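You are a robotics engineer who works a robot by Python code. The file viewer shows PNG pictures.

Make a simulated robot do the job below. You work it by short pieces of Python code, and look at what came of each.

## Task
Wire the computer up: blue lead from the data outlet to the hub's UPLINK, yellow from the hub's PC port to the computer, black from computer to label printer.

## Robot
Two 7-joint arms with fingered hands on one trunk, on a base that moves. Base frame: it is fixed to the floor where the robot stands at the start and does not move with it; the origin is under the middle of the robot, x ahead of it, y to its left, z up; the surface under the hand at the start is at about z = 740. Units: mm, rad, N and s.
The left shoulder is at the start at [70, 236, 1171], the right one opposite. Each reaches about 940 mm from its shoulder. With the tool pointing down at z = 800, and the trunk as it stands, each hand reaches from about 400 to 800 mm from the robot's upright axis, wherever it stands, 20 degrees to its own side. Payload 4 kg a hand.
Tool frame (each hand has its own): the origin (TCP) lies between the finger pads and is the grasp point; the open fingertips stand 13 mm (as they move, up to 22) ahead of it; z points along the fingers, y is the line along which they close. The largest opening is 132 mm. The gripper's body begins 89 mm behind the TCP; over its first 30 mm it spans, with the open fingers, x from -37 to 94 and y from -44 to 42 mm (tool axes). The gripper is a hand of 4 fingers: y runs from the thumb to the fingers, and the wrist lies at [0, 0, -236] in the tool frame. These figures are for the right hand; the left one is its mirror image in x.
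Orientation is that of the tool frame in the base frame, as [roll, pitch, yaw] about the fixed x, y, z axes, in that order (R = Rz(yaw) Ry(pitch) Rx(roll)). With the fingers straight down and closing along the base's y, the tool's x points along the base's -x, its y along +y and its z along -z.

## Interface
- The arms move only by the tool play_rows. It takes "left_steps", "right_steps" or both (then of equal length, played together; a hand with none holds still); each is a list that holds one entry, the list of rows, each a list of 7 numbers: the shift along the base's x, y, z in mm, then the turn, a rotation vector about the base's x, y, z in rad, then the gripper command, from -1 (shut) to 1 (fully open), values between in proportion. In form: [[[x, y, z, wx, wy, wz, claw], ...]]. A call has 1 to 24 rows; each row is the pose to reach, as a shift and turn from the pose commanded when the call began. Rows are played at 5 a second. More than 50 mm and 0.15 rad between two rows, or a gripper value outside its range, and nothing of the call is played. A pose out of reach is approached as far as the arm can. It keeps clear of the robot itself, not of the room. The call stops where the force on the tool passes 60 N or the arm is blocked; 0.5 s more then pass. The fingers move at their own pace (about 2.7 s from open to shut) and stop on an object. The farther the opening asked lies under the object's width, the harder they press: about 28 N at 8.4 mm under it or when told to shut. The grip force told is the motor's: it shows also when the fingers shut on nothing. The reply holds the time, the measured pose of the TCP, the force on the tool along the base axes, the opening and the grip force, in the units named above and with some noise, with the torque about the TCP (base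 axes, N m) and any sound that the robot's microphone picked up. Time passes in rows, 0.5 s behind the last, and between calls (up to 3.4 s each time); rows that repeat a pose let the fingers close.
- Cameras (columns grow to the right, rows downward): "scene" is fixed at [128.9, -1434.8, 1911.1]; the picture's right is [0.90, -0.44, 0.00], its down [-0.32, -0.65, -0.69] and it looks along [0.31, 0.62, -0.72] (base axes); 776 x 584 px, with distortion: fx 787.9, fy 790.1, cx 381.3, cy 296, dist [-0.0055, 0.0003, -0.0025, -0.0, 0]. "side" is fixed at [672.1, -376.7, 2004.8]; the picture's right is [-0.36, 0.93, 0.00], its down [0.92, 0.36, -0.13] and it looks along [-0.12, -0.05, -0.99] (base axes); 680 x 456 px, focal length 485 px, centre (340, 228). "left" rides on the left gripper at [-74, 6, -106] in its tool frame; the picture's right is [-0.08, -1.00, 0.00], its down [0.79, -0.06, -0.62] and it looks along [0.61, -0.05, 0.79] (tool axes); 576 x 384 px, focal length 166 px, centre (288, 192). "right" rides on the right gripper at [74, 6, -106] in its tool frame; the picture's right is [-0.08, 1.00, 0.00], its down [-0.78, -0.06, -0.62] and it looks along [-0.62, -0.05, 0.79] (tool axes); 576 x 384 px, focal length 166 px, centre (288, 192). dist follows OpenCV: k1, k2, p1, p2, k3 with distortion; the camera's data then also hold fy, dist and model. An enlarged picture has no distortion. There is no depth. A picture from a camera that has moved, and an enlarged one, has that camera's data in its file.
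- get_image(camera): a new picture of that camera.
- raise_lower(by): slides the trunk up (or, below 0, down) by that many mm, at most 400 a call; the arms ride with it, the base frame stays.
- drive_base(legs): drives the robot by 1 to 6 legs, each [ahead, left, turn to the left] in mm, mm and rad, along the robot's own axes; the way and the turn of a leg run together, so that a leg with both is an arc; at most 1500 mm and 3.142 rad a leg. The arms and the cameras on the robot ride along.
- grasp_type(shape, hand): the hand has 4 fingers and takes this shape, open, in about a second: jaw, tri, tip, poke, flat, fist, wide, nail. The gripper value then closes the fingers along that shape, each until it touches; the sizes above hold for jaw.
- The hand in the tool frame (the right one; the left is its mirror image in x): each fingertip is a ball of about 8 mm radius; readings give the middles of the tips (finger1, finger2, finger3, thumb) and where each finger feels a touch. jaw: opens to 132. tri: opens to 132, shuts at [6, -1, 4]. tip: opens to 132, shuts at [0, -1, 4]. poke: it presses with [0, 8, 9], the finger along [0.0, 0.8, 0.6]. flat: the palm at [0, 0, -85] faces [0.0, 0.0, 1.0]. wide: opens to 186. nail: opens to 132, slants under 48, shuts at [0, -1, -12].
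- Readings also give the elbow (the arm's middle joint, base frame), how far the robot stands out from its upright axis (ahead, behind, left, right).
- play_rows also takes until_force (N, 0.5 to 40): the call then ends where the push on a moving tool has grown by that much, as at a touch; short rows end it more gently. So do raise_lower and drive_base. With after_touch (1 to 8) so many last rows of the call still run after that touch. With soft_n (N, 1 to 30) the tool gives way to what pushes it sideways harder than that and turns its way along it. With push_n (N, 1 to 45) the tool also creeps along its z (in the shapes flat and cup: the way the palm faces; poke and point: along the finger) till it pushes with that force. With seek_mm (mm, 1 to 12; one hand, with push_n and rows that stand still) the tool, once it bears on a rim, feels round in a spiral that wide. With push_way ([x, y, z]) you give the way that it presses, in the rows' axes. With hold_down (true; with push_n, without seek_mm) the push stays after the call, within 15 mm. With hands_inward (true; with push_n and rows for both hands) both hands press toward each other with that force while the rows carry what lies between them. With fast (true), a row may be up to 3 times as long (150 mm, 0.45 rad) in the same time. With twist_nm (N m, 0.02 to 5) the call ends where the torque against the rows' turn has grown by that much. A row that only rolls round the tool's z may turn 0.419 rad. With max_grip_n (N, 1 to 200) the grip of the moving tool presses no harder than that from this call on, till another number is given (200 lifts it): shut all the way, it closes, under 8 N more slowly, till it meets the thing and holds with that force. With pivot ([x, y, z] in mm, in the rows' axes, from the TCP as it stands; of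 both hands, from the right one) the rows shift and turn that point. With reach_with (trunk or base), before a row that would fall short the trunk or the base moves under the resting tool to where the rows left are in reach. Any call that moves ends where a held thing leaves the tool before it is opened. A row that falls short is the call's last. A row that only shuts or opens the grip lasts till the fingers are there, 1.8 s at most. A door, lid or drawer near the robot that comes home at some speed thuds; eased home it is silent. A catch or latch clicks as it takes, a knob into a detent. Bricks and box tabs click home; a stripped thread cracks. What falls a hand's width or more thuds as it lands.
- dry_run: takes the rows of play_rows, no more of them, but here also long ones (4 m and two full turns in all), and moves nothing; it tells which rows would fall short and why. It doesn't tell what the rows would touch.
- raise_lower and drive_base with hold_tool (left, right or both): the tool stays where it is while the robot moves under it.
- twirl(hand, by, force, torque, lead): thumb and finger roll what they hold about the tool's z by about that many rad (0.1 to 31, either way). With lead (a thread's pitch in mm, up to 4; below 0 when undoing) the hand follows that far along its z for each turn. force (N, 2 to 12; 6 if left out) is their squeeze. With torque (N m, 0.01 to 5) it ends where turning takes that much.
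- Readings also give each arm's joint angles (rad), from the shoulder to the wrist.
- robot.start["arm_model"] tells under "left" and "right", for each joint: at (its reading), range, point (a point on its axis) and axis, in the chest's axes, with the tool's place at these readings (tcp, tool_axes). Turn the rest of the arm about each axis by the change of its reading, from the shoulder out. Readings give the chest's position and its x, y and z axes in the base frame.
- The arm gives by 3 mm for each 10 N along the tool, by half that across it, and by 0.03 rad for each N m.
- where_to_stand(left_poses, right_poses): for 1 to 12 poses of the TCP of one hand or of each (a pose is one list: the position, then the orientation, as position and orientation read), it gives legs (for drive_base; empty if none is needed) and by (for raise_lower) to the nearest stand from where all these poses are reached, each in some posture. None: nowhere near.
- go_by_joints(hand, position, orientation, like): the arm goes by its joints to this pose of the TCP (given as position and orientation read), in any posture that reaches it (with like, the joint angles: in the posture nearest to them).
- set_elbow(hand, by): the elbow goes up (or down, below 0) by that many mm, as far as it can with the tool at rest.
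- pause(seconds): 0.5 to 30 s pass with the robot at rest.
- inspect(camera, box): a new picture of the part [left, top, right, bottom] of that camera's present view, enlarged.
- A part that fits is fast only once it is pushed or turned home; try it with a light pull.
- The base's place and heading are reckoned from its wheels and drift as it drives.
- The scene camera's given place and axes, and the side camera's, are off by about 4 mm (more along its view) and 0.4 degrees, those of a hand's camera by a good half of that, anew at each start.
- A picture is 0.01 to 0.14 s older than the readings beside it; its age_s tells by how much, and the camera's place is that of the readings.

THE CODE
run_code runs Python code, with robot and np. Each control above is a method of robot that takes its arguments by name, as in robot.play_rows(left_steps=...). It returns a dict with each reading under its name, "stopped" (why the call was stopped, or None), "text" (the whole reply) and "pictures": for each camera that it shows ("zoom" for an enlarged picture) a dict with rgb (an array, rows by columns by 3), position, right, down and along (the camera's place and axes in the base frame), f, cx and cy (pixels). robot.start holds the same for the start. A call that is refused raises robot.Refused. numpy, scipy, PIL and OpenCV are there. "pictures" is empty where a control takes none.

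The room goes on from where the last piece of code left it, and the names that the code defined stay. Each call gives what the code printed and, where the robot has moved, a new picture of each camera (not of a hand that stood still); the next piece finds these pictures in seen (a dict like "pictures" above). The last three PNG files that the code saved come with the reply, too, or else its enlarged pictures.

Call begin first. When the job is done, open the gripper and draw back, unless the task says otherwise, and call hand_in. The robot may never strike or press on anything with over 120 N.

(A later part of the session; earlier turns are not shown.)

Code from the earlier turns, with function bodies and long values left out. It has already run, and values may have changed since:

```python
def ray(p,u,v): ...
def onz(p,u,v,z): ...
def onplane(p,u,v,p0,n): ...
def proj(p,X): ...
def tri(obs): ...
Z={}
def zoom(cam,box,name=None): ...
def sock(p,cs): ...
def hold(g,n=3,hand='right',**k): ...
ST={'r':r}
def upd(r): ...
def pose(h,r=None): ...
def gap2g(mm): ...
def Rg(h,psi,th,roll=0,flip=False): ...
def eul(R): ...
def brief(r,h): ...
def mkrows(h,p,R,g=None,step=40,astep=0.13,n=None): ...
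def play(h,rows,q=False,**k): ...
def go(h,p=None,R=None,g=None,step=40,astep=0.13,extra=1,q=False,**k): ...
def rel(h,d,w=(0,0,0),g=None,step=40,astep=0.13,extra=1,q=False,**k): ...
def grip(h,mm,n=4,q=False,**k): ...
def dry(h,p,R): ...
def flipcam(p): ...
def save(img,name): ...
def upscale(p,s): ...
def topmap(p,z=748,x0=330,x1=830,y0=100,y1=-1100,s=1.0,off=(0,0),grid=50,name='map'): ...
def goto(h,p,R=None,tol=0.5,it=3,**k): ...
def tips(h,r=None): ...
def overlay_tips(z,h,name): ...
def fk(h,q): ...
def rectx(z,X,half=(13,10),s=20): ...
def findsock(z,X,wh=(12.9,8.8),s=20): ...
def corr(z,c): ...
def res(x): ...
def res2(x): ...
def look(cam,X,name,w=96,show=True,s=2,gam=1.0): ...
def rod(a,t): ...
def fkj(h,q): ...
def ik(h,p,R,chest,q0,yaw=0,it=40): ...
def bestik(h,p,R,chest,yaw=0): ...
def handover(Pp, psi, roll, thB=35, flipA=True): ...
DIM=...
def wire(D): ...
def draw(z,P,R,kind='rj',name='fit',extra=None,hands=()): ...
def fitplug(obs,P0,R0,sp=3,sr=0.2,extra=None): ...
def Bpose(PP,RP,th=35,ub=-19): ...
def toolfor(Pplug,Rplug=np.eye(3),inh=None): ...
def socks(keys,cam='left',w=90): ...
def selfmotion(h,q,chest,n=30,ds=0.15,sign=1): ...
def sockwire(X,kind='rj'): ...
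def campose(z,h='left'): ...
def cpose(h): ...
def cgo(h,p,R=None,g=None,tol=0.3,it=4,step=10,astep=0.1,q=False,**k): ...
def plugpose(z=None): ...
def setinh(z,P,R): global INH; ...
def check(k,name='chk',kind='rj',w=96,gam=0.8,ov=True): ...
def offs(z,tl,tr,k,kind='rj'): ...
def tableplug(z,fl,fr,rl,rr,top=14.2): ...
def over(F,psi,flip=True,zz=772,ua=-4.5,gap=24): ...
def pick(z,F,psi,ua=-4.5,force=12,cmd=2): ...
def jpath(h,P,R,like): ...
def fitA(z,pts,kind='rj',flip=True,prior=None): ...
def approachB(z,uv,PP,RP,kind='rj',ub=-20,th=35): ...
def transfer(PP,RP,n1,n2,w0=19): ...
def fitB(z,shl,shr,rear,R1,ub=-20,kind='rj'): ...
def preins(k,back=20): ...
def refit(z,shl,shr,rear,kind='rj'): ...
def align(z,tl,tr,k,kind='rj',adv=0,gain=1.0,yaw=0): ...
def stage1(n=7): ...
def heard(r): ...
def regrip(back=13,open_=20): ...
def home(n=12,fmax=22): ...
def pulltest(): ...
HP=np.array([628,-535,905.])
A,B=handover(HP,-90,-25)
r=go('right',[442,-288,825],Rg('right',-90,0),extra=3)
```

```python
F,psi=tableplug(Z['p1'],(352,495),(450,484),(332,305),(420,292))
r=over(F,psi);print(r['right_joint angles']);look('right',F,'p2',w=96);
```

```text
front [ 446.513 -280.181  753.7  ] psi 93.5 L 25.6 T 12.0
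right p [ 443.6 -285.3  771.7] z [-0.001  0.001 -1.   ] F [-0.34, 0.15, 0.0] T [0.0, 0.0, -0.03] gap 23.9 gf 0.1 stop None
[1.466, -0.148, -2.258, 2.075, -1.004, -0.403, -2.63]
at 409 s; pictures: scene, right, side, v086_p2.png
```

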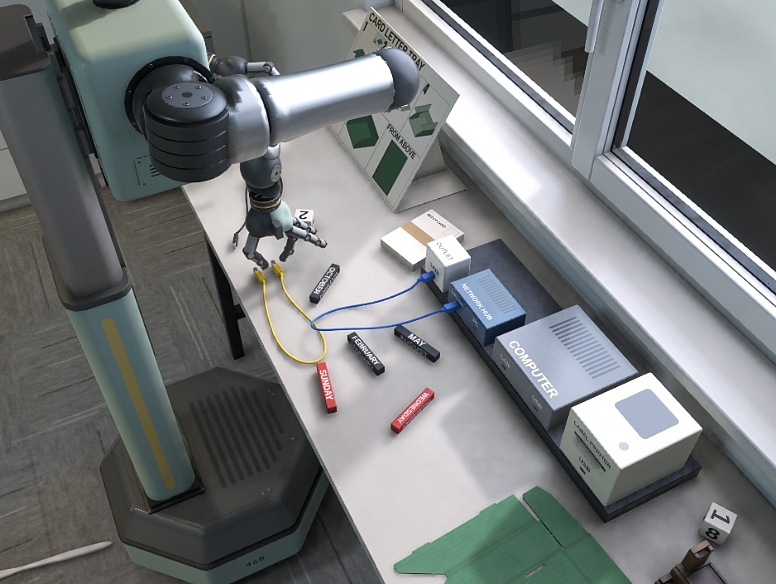

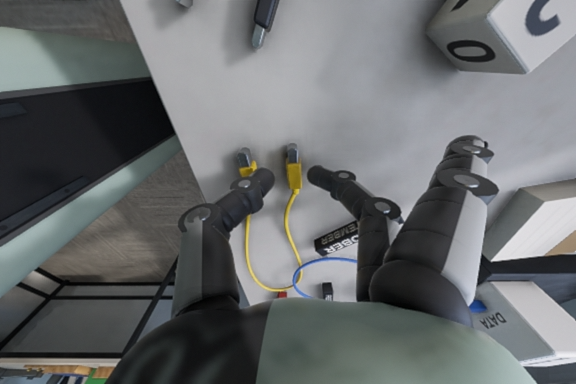

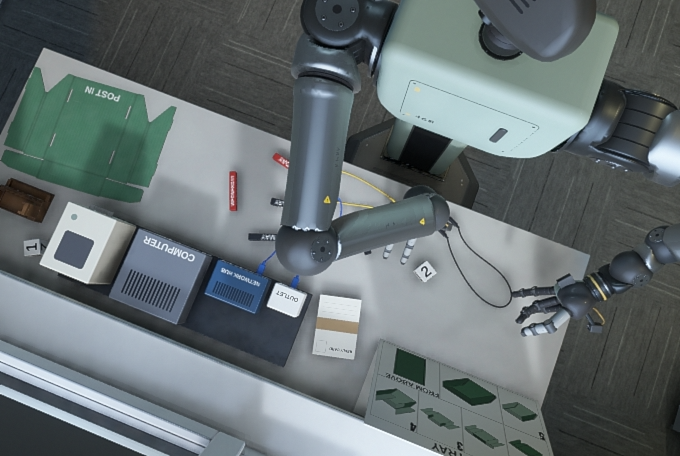

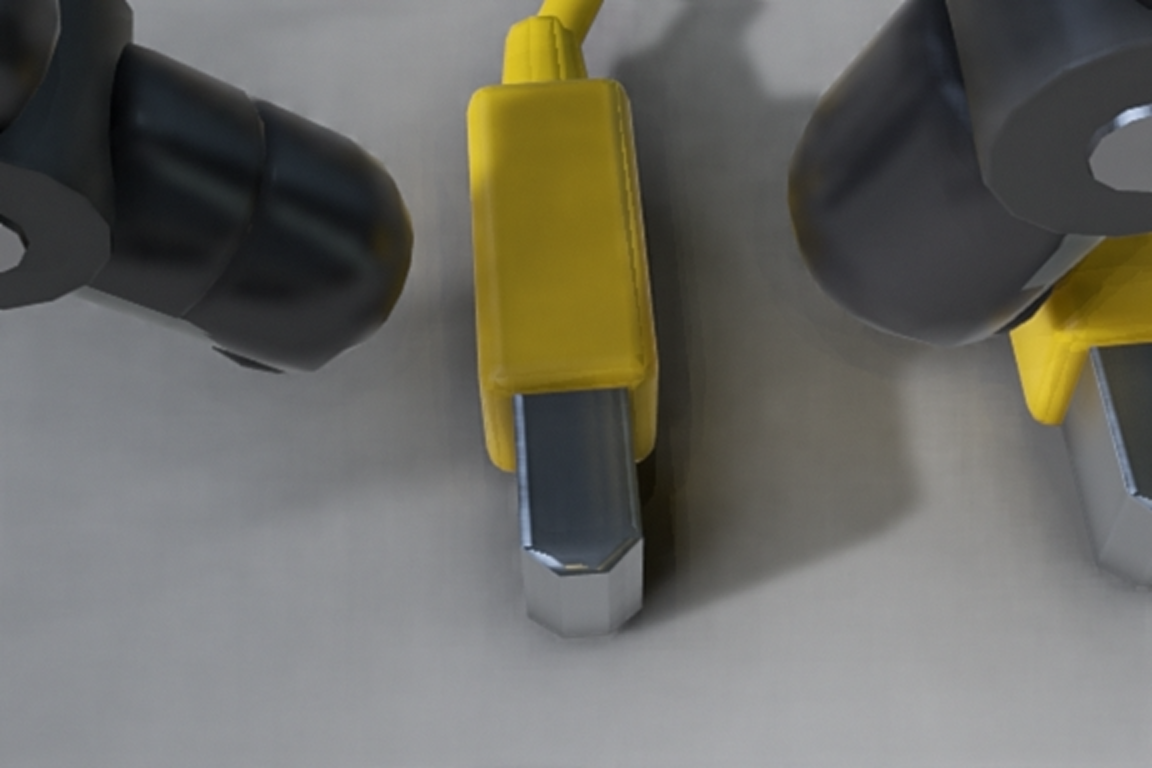

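```python
F,psi=tableplug(Z['p2'],(479,383),(657,373),(469,97),(622,83))
grip('right',20.5,n=3,q=True)
r=pick(Z['p2'],F,psi,force=14)
r=rel('right',[0,15,40],step=6);print(r.get('right_touch'))
r=rel('right',[0,35,60],step=10);print(r.get('right_touch'),r['right_joint angles'])
look('scene',[450,-400,780],'p3',w=240,s=1);
```

```text
front [ 445.529 -281.914  753.7  ] psi 93.8 L 25.1 T 12.4
corr [3.077 0.106]
right p [ 449.3 -284.4  754.7] z [-0.001  0.001 -1.   ] F [0.4, 0.8, 0.3] T [-0.01, 0.01, -0.02] gap 20.5 gf 0.0 stop stopped in row 12 (right hand): the force on the tool changed by as much as was asked; the commanded pose now lies on the row's line, as far along as the tool got
   > stopped in row 12 (right hand): the force on the tool changed by as much as was asked; the commanded pose now lies on the row's line, as far along as the tool got
None
right p [ 448.6 -284.8  755.1] z [-0.001  0.001 -1.   ] F [-0.07, 0.07, 0.04] T [0.01, 0.0, -0.04] gap 10.5 gf 14.4 stop None
[None, [0.9, 6.9, 3.6], None, [-0.7, -5.1, 3.3]]
right p [ 448.3 -270.4  796.7] z [-0.001  0.001 -1.   ] F [-0.3, 0.1, 0.2] T [-0.01, -0.02, -0.02] gap 10.5 gf 14.0 stop None
[None, [-0.5, 6.9, 3.2], None, [-0.5, -4.8, 2.6]]
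right p [ 447.3 -234.4  856. ] z [-0.001  0.001 -1.   ] F [-0.5, 0.1, 0.3] T [0.03, -0.01, -0.04] gap 10.5 gf 13.7 stop None
[None, [0.0, 7.1, 3.4], None, [-0.2, -4.5, 2.5]] [1.621, -0.22, -2.021, 2.117, -1.141, -0.192, -2.489]
at 422 s; pictures: scene, right, side, v087_p3.png
```

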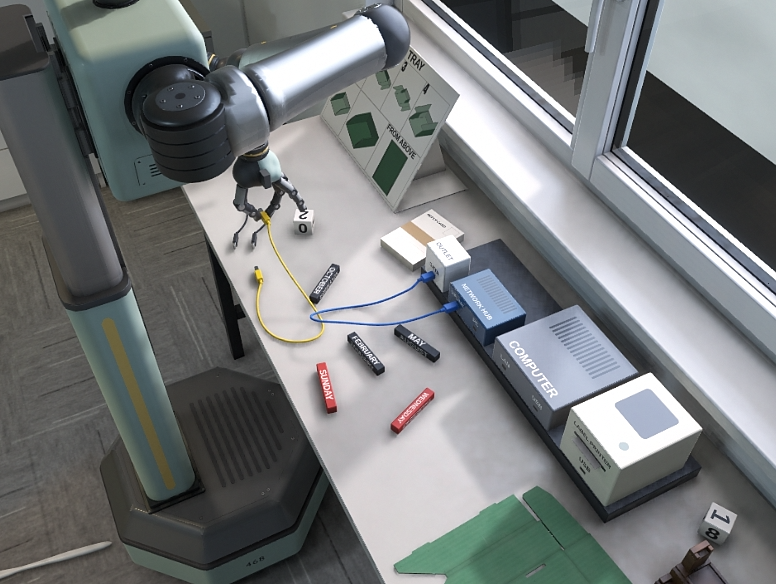

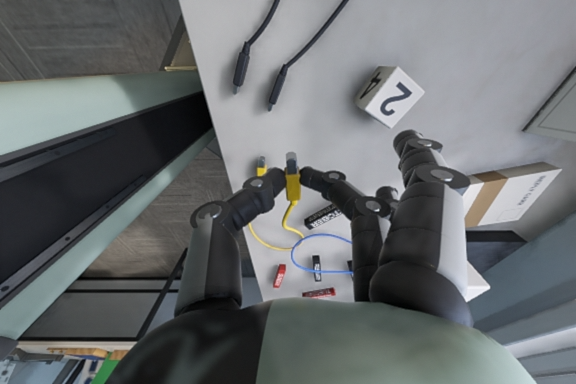

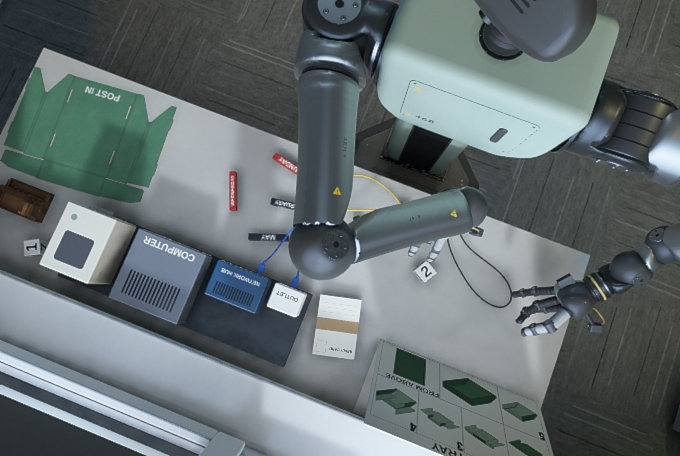

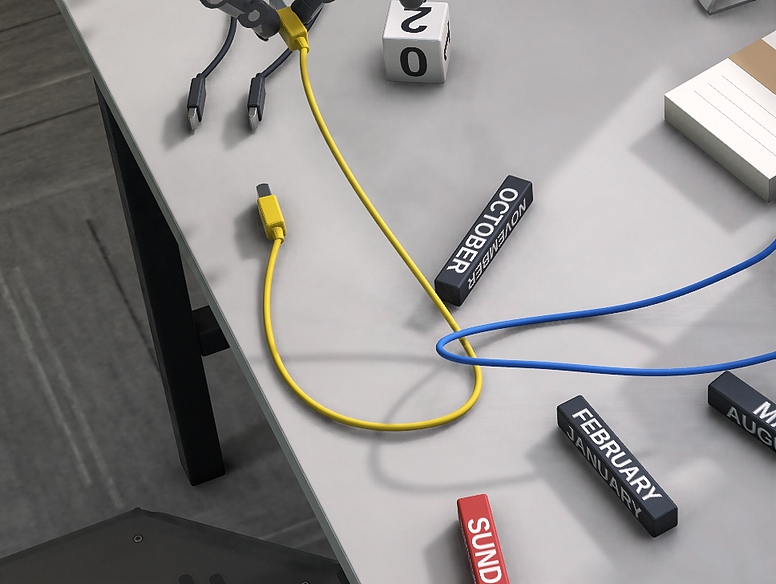

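```python
r=rel('right',[0,25,10],step=8);print(r['right_joint angles'])
r=upd(robot.raise_lower(by=90,until_force=4));brief(r,'right')
look('scene',[450,-380,790],'p4',w=240,s=1);look('right',[430,-400,750],'p5',w=200,s=1);
```

```text
right p [ 448.  -208.5  864. ] z [-0.001 -0.    -1.   ] F [-0.2, -0.4, -0.3] T [0.04, 0.0, -0.02] gap 10.5 gf 14.6 stop None
[1.634, -0.271, -1.979, 2.061, -1.161, -0.143, -2.484]
right p [ 448.1 -207.7  954.3] z [-0.001  0.001 -1.   ] F [0.5, -0.2, -0.6] T [0.0, -0.01, 0.01] gap 9.5 gf 13.6 stop None
at 431 s; pictures: scene, right, left, side, v088_p4.png, v089_p5.png
```

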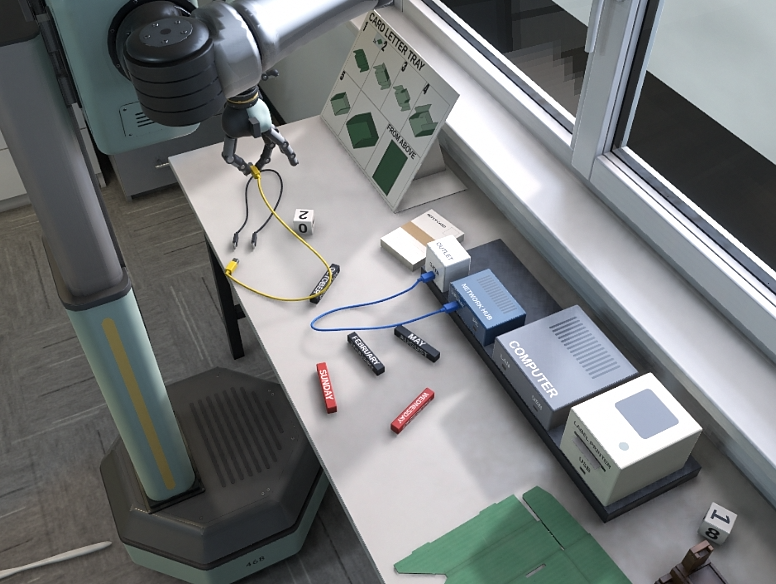

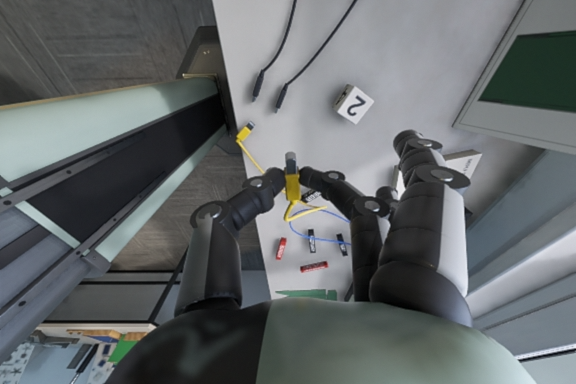

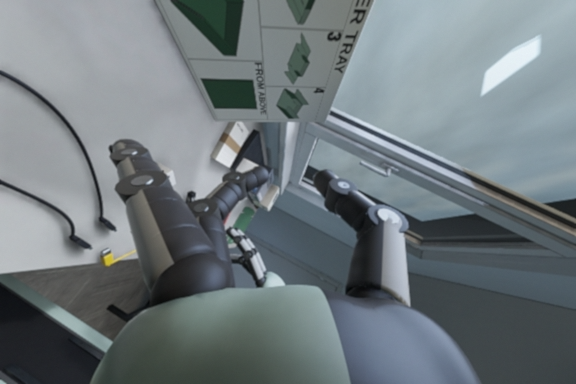

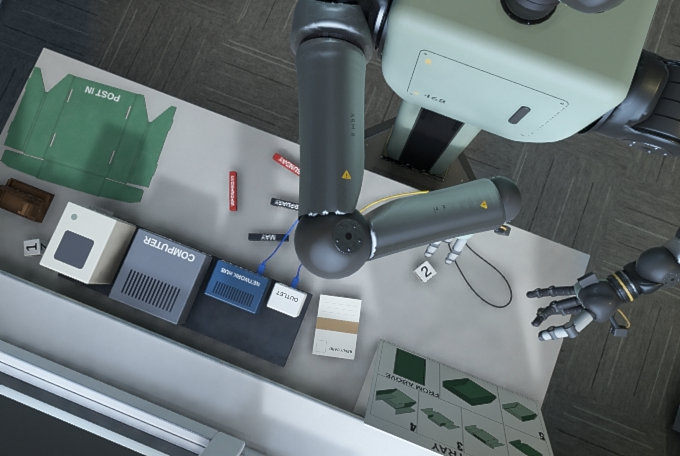

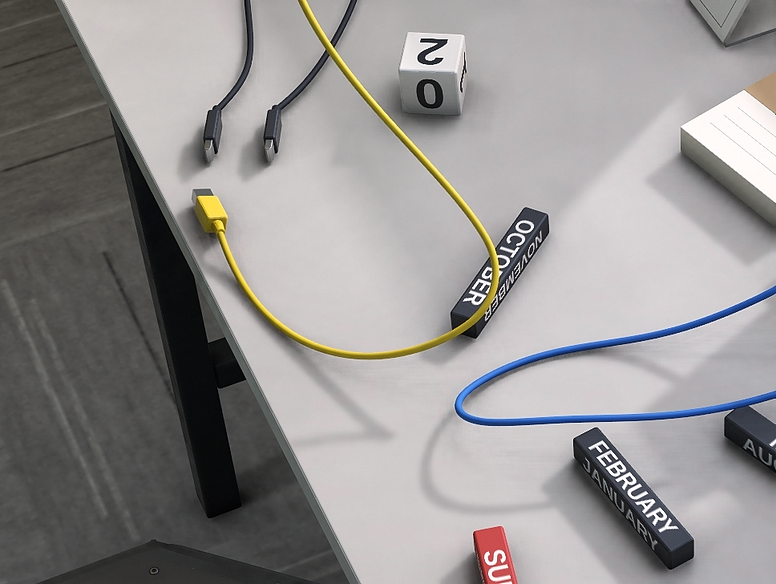

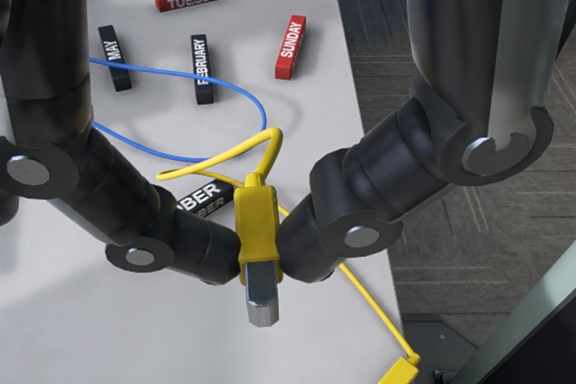

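```python
r=rel('right',[60,-10,20],step=10);print(r['right_joint angles'])
r=upd(robot.raise_lower(by=80,until_force=4));brief(r,'right');print(r['trunk travel left (down, up)'])
look('scene',[450,-300,880],'p6',w=300,s=1);
```

```text
right p [ 507.9 -219.8  974.3] z [-0.001  0.001 -1.   ] F [0.0, 0.2, -0.1] T [0.0, -0.02, 0.0] gap 9.5 gf 13.2 stop None
[1.7, -0.143, -1.96, 2.023, -1.145, -0.058, -2.646]
right p [ 508.1 -219.6 1054.7] z [-0.001  0.001 -1.   ] F [-0.2, -0.9, 0.7] T [0.02, 0.01, 0.03] gap 9.5 gf 13.7 stop None
[-936.0, 4.0]
at 439 s; pictures: scene, right, left, side, v090_p6.png
```

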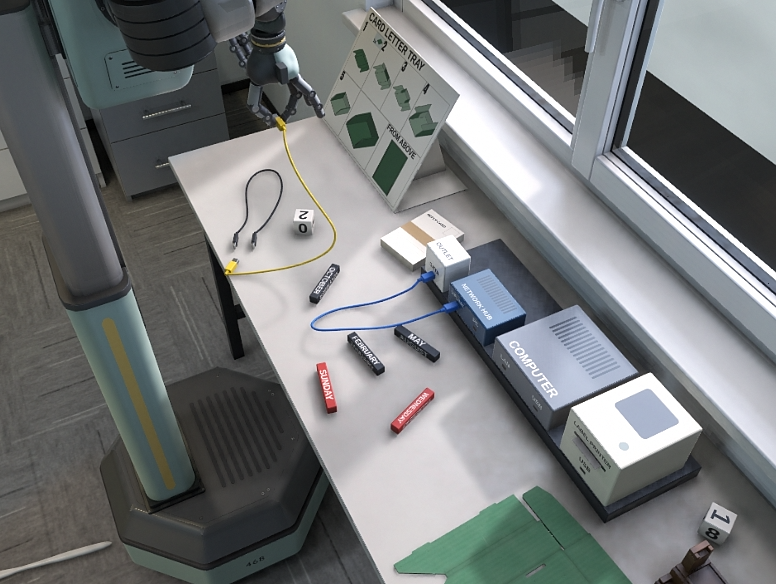

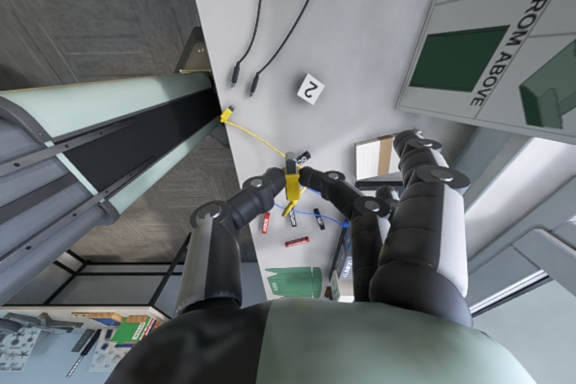

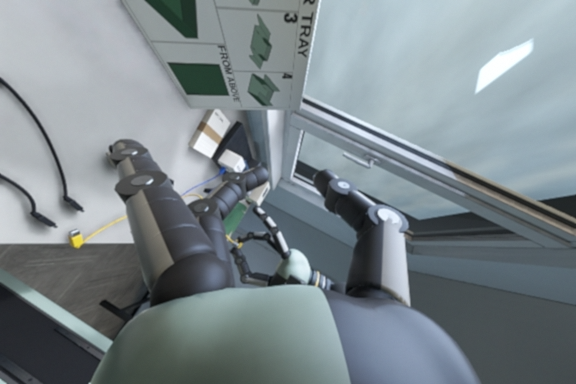

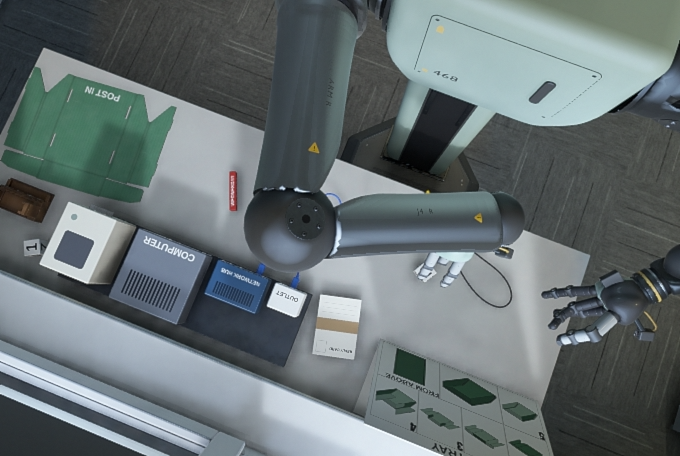

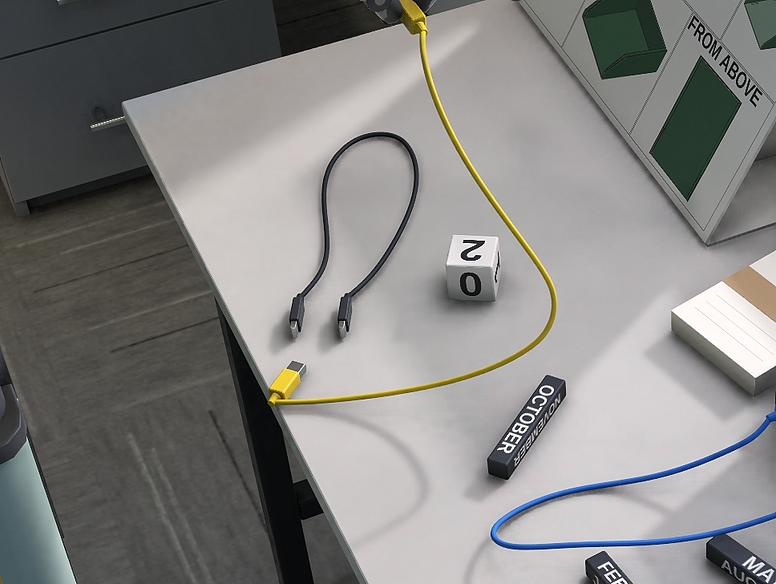

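```python
r=rel('right',[70,-60,0],w=[0,0,-1.5],step=8,astep=0.09);print(r['right_joint angles'])
r=upd(robot.drive_base(legs=[[0,-170,0]]));brief(r,'right');print(r['robot x, y, heading'])
look('scene',[470,-350,850],'p7',w=300,s=1);
```

```text
right p [ 576.9 -280.9 1055.2] z [-0.003  0.002 -1.   ] F [0.1, -0.7, -0.8] T [-0.03, -0.02, 0.0] gap 9.5 gf 14.3 stop None
[1.667, 0.113, -1.944, 2.012, -1.197, -0.068, -1.401]
right p [ 577.7 -455.9 1055.5] z [ 0.003  0.009 -1.   ] F [-0.4, -0.7, 0.4] T [0.05, -0.02, -0.02] gap 9.5 gf 14.0 stop None
[217.7, -464.8, 0.008]
at 445 s; pictures: scene, right, left, side, v091_p7.png
```

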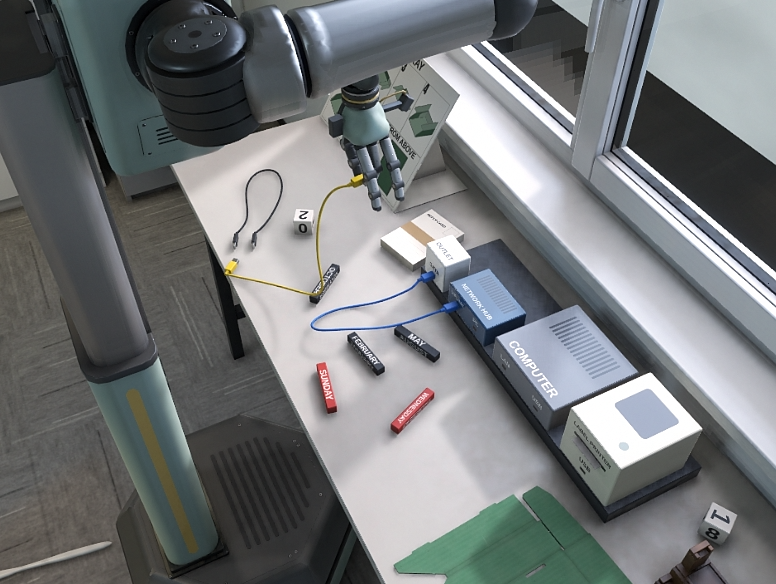

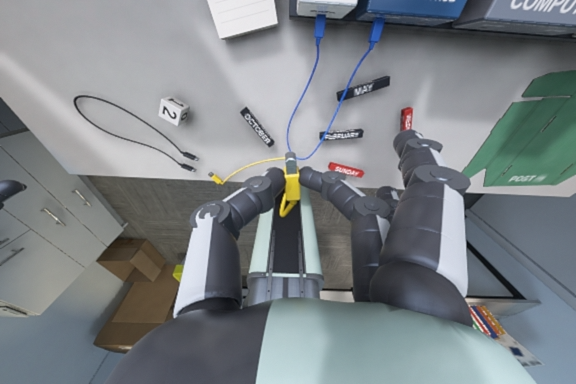

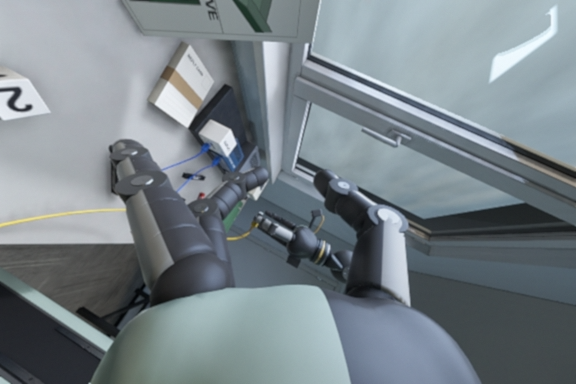

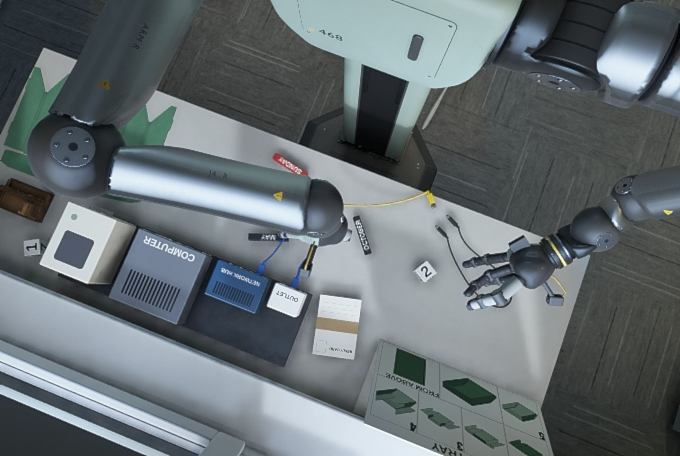

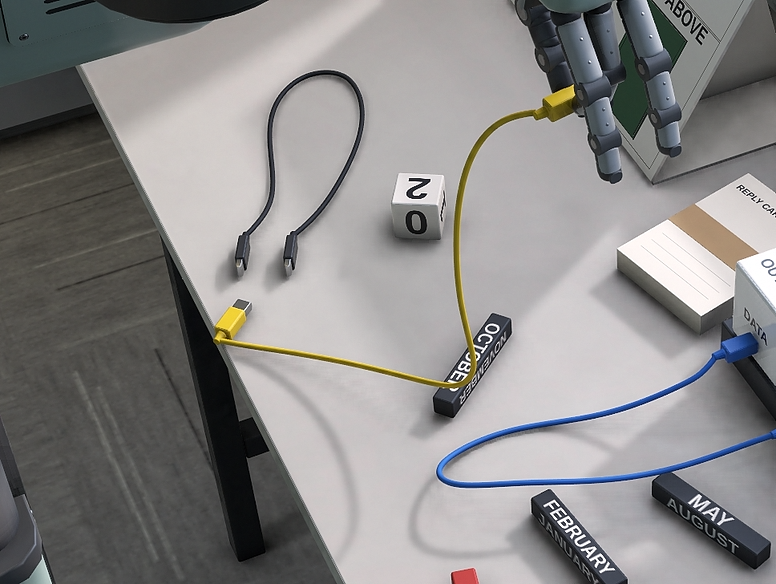

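```python
r=go('right',[628,-470,1055],Rg('right',90,0),step=8,astep=0.09);print(r['right_joint angles'])
r=upd(robot.drive_base(legs=[[0,-80,0]]));print(r['robot x, y, heading'])
look('scene',[470,-400,850],'p8',w=300,s=1);
r=upd(robot.drive_base(legs=[[0,-85,-0.004]]));brief(r,'right');print(r['robot x, y, heading'])
look('scene',[470,-450,850],'p9',w=300,s=1);
```

```text
right p [ 629.2 -465.4 1055.6] z [-0.009  0.    -1.   ] F [-1.1, 0.0, -0.1] T [-0.02, 0.02, 0.0] gap 9.5 gf 13.7 stop None
[1.639, 0.187, -1.902, 1.89, -1.244, -0.031, 0.12]
[214.3, -547.8, 0.005]
right p [ 628.8 -635.4 1055.5] z [-0.008  0.004 -1.   ] F [0.6, -0.3, -0.9] T [0.0, 0.02, -0.01] gap 9.5 gf 14.3 stop None
[212.7, -629.4, -0.007]
at 458 s; pictures: scene, right, left, side, v092_p8.png, v093_p9.png
```

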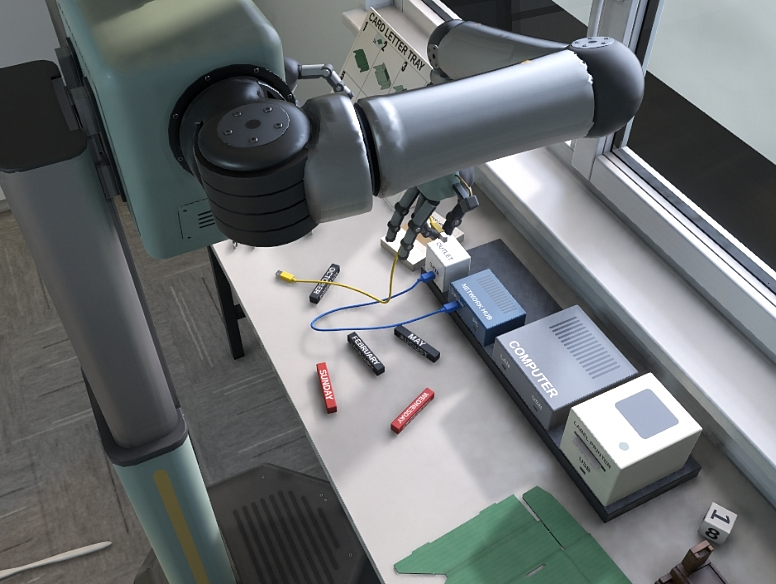

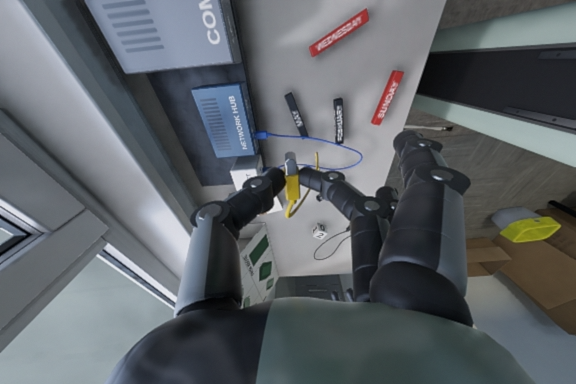

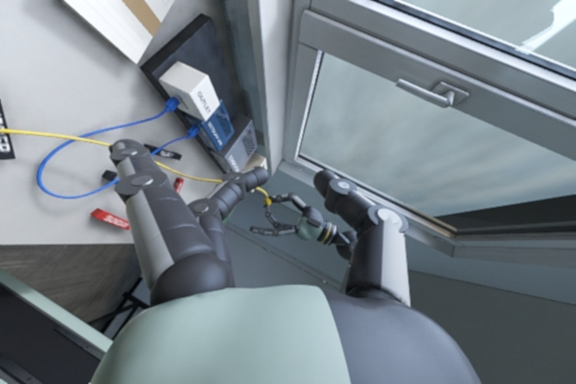

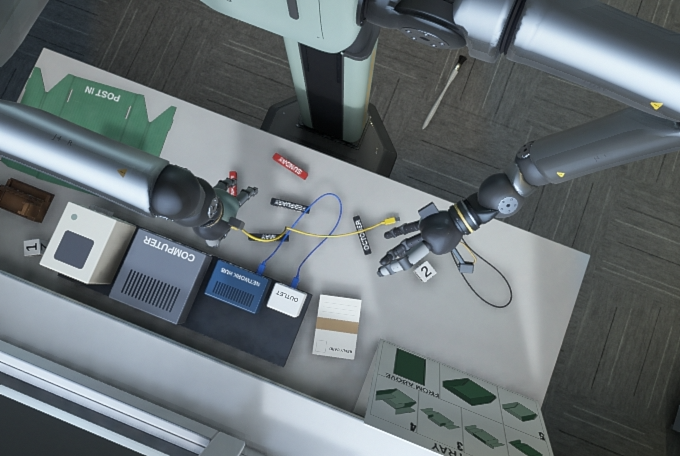

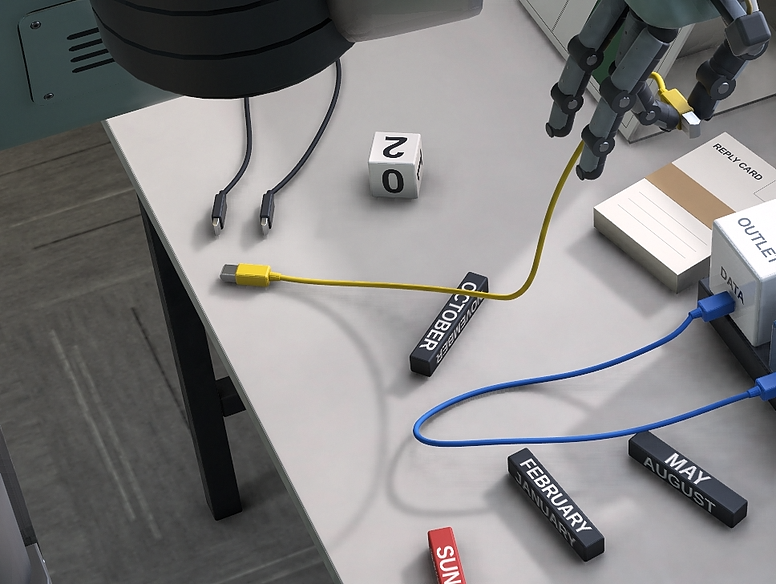

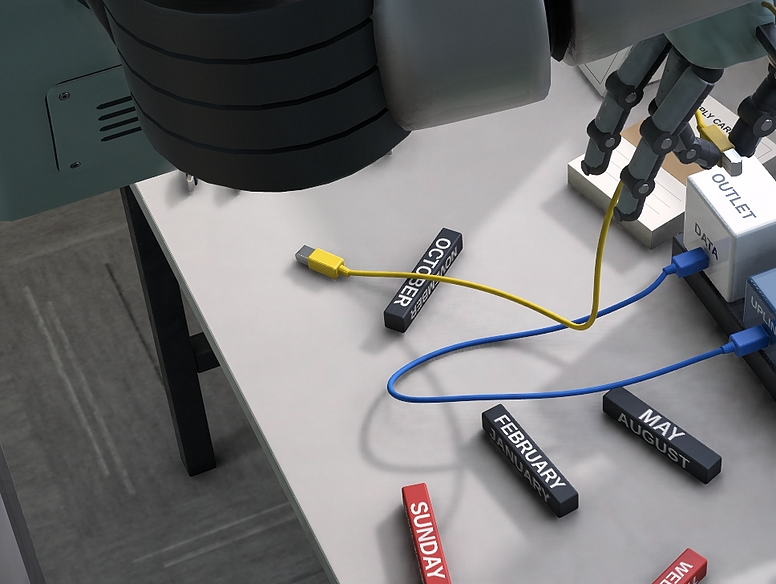

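```python
r=upd(robot.raise_lower(by=1352-r['chest position'][2]));brief(r,'right');brief(r,'left')
HP=np.array([628,-600,915.]);A,B=handover(HP,-90,-25)
r=go('right',A[0],A[1],step=10,astep=0.06);print(r['right_joint angles'])
r=go('left',B[0]+np.array([-40,130,25]),B[1],step=15,extra=2);print(r['left_joint angles'])
pA,RA=pose('right');look('right',pA,'q1',w=96);
```

```text
right p [ 628.6 -633.8  958.5] z [-0.007  0.001 -1.   ] F [-0.9, -0.1, 0.9] T [0.02, -0.01, -0.01] gap 9.5 gf 14.3 stop None
left p [ 596.7 -317.6 1012.6] z [ 0.741 -0.575 -0.345] F [-0.2, 0.3, -0.9] T [0.04, -0.02, -0.01] gap 36.3 gf 0.1 stop None
right p [ 631.5 -595.   922.3] z [-0.423  0.002 -0.906] F [1.1, -0.6, 0.5] T [-0.04, -0.01, -0.02] gap 9.5 gf 14.1 stop None
[1.534, -0.024, -2.011, 1.312, -1.234, 0.497, -0.237]
left p [ 585.7 -448.5  943.8] z [ 0.741 -0.575 -0.345] F [-0.27, -0.03, -0.11] T [-0.05, -0.02, -0.02] gap 36.3 gf 0.0 stop None
[-0.271, 1.283, -1.019, 2.238, 0.567, -0.012, -2.299]
at 467 s; pictures: scene, right, left, side, v094_q1.png
```

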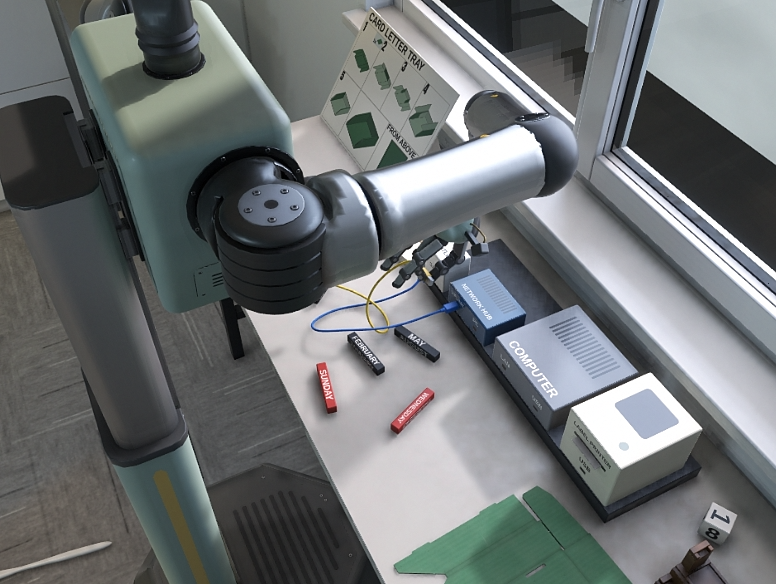

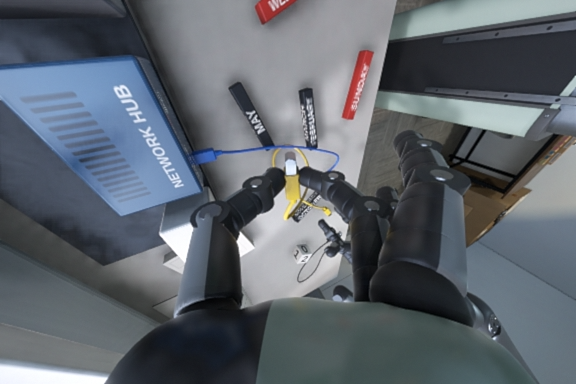

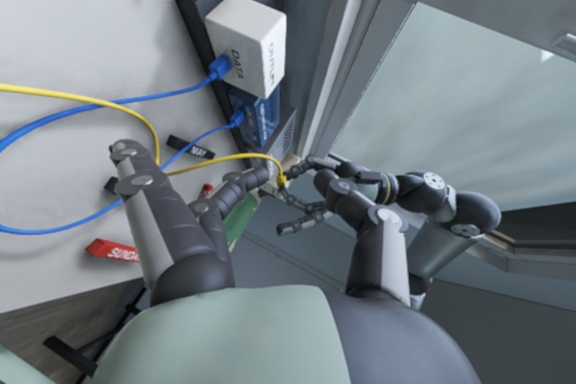

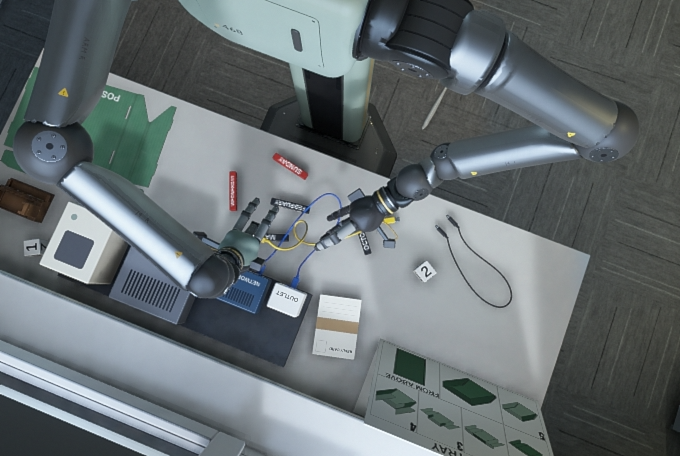

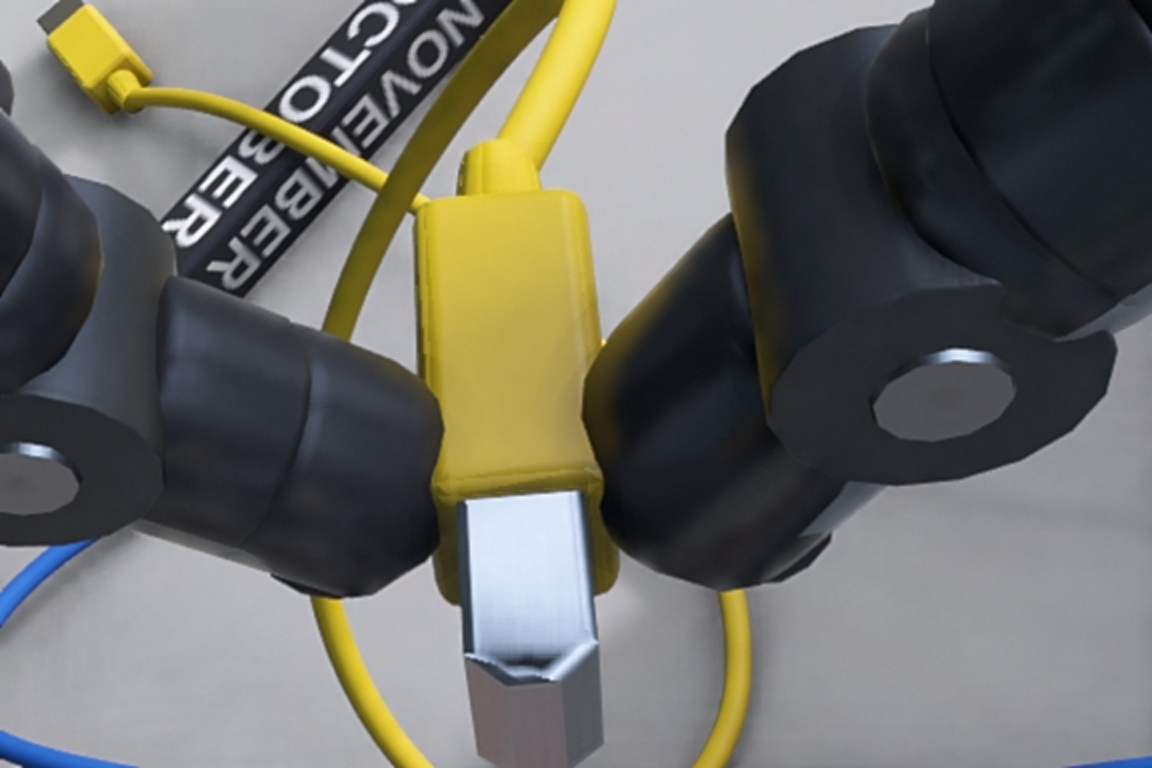

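```python
r=upd(robot.raise_lower(by=85));brief(r,'right');brief(r,'left')
pA,RA=pose('right');look('right',pA+6*RA[:,0]+6*RA[:,2],'q1',w=96);
```

```text
right p [ 630.8 -593.9 1006.9] z [-0.423  0.002 -0.906] F [0.3, -0.7, 0.2] T [0.01, -0.01, 0.03] gap 9.5 gf 13.9 stop None
left p [ 586.3 -448.1 1029.4] z [ 0.741 -0.575 -0.345] F [1.1, -0.4, 0.2] T [0.0, 0.01, -0.04] gap 36.3 gf 0.1 stop None
at 469 s; pictures: scene, right, left, side, v095_q1.png
```

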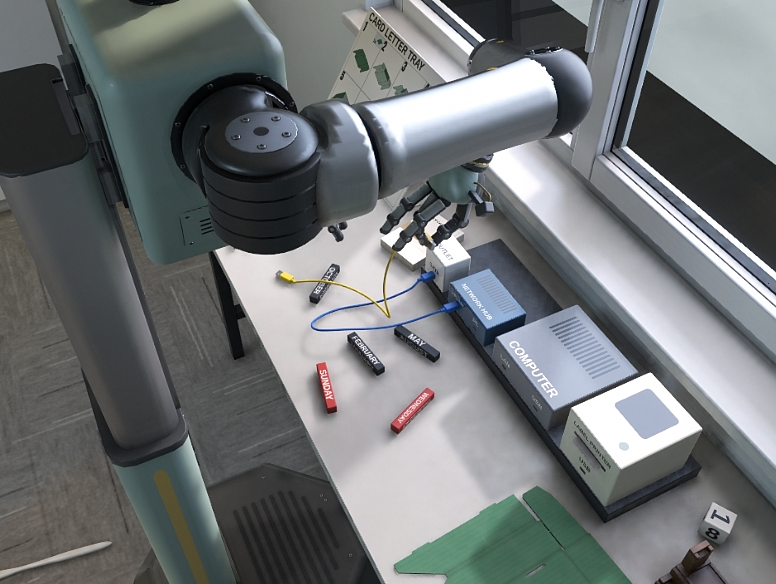

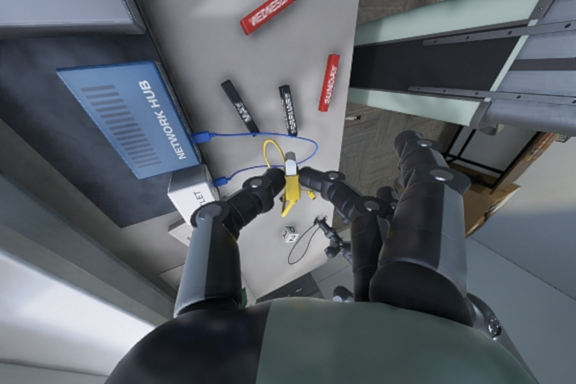

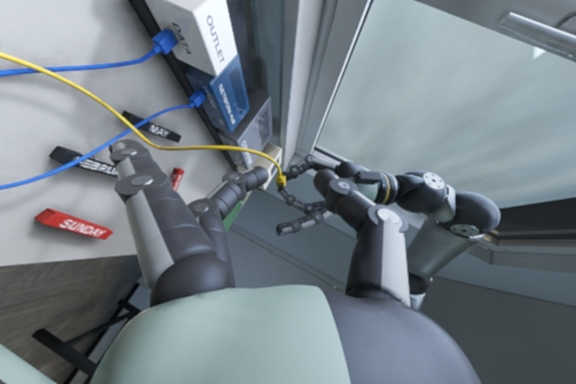

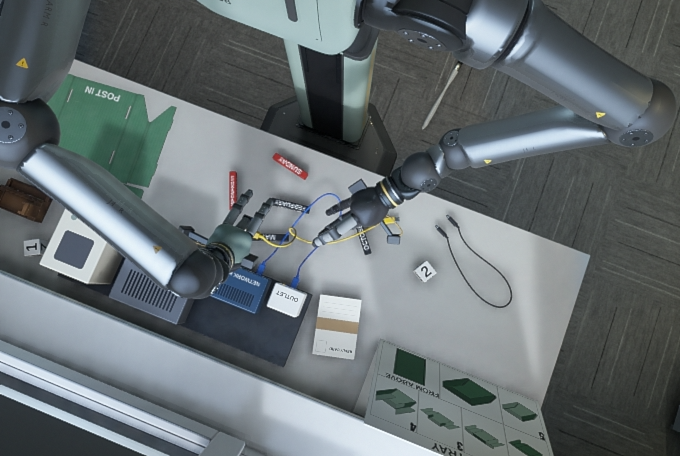

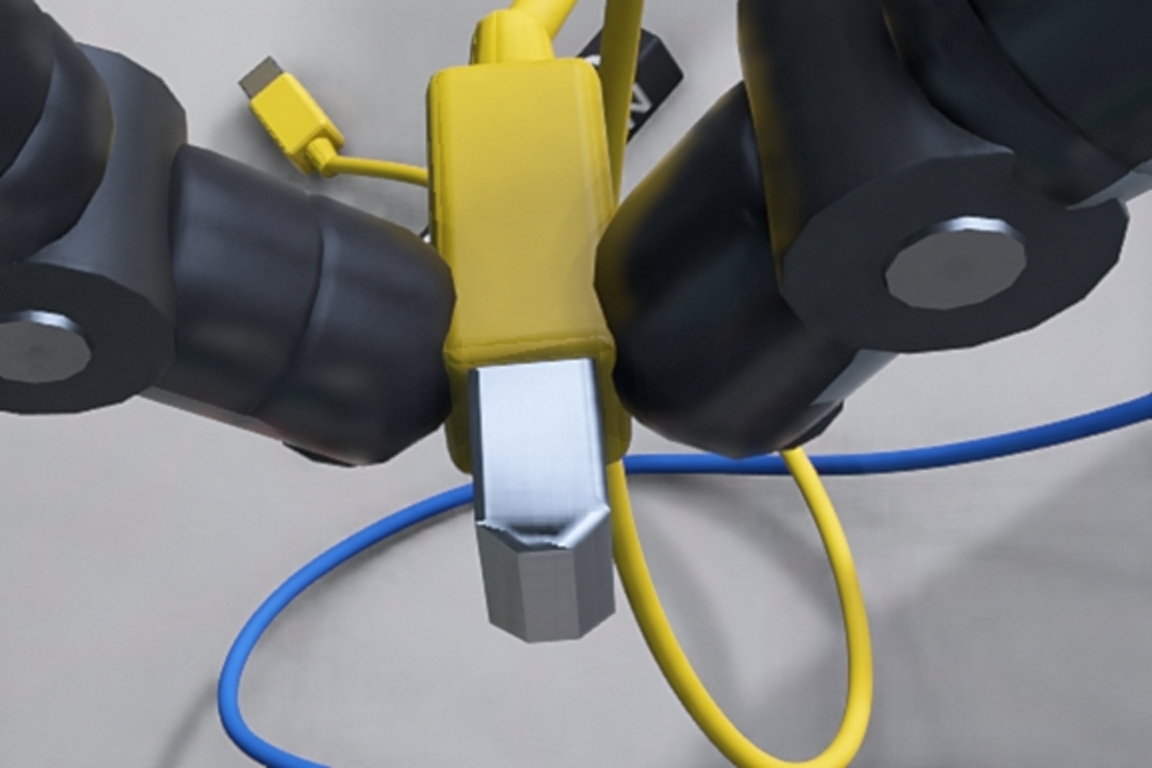

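```python
PP,RP=fitA(Z['q1'],dict(rootL=(470,370),rootR=(594,358),shL=(476,523),shR=(609,510),tipL=(519,552),tipR=(571,548),btipL=(527,642),btipR=(580,638),bshL=(489,623),bshR=(616,612),rearL=(431,76),rearR=(594,62)))
def nearB(PP,RP,name,kind='rj',ub=-20):
    pB,RB=Bpose(PP+3*RP[:,1]-2*RP[:,2],RP,ub=ub)
    r=go('left',pB-45*RB[:,2]-25*RP[:,0],RB,step=15,until_force=4,q=True)
    r=go('left',pB-20*RB[:,2],RB,step=8,until_force=4,extra=3)
    z=look('left',PP,name,w=110,show=False);z2=dict(z);z2['rgb']=(255*(z['rgb']/255.)**0.7).astype(np.uint8);draw(z2,PP,RP,kind=kind,hands=['left']);print('rear centre px',proj(z,PP-DIM[kind]['L']*RP[:,0]))
nearB(PP,RP,'q2')
```

```text
fit rms mm 0.22200000000000003 shift [-0.049 -0.866  0.994] turn deg [ 2.569 -1.26   6.093]
left p [ 610.7 -565.  1005.4] z [ 0.768 -0.589 -0.25 ] F [-0.09, -0.12, 0.21] T [0.02, 0.01, 0.03] gap 36.3 gf 0.0 stop None
rear centre px [557.003 503.924]
at 476 s; pictures: scene, left, side, v096_fit.png
```

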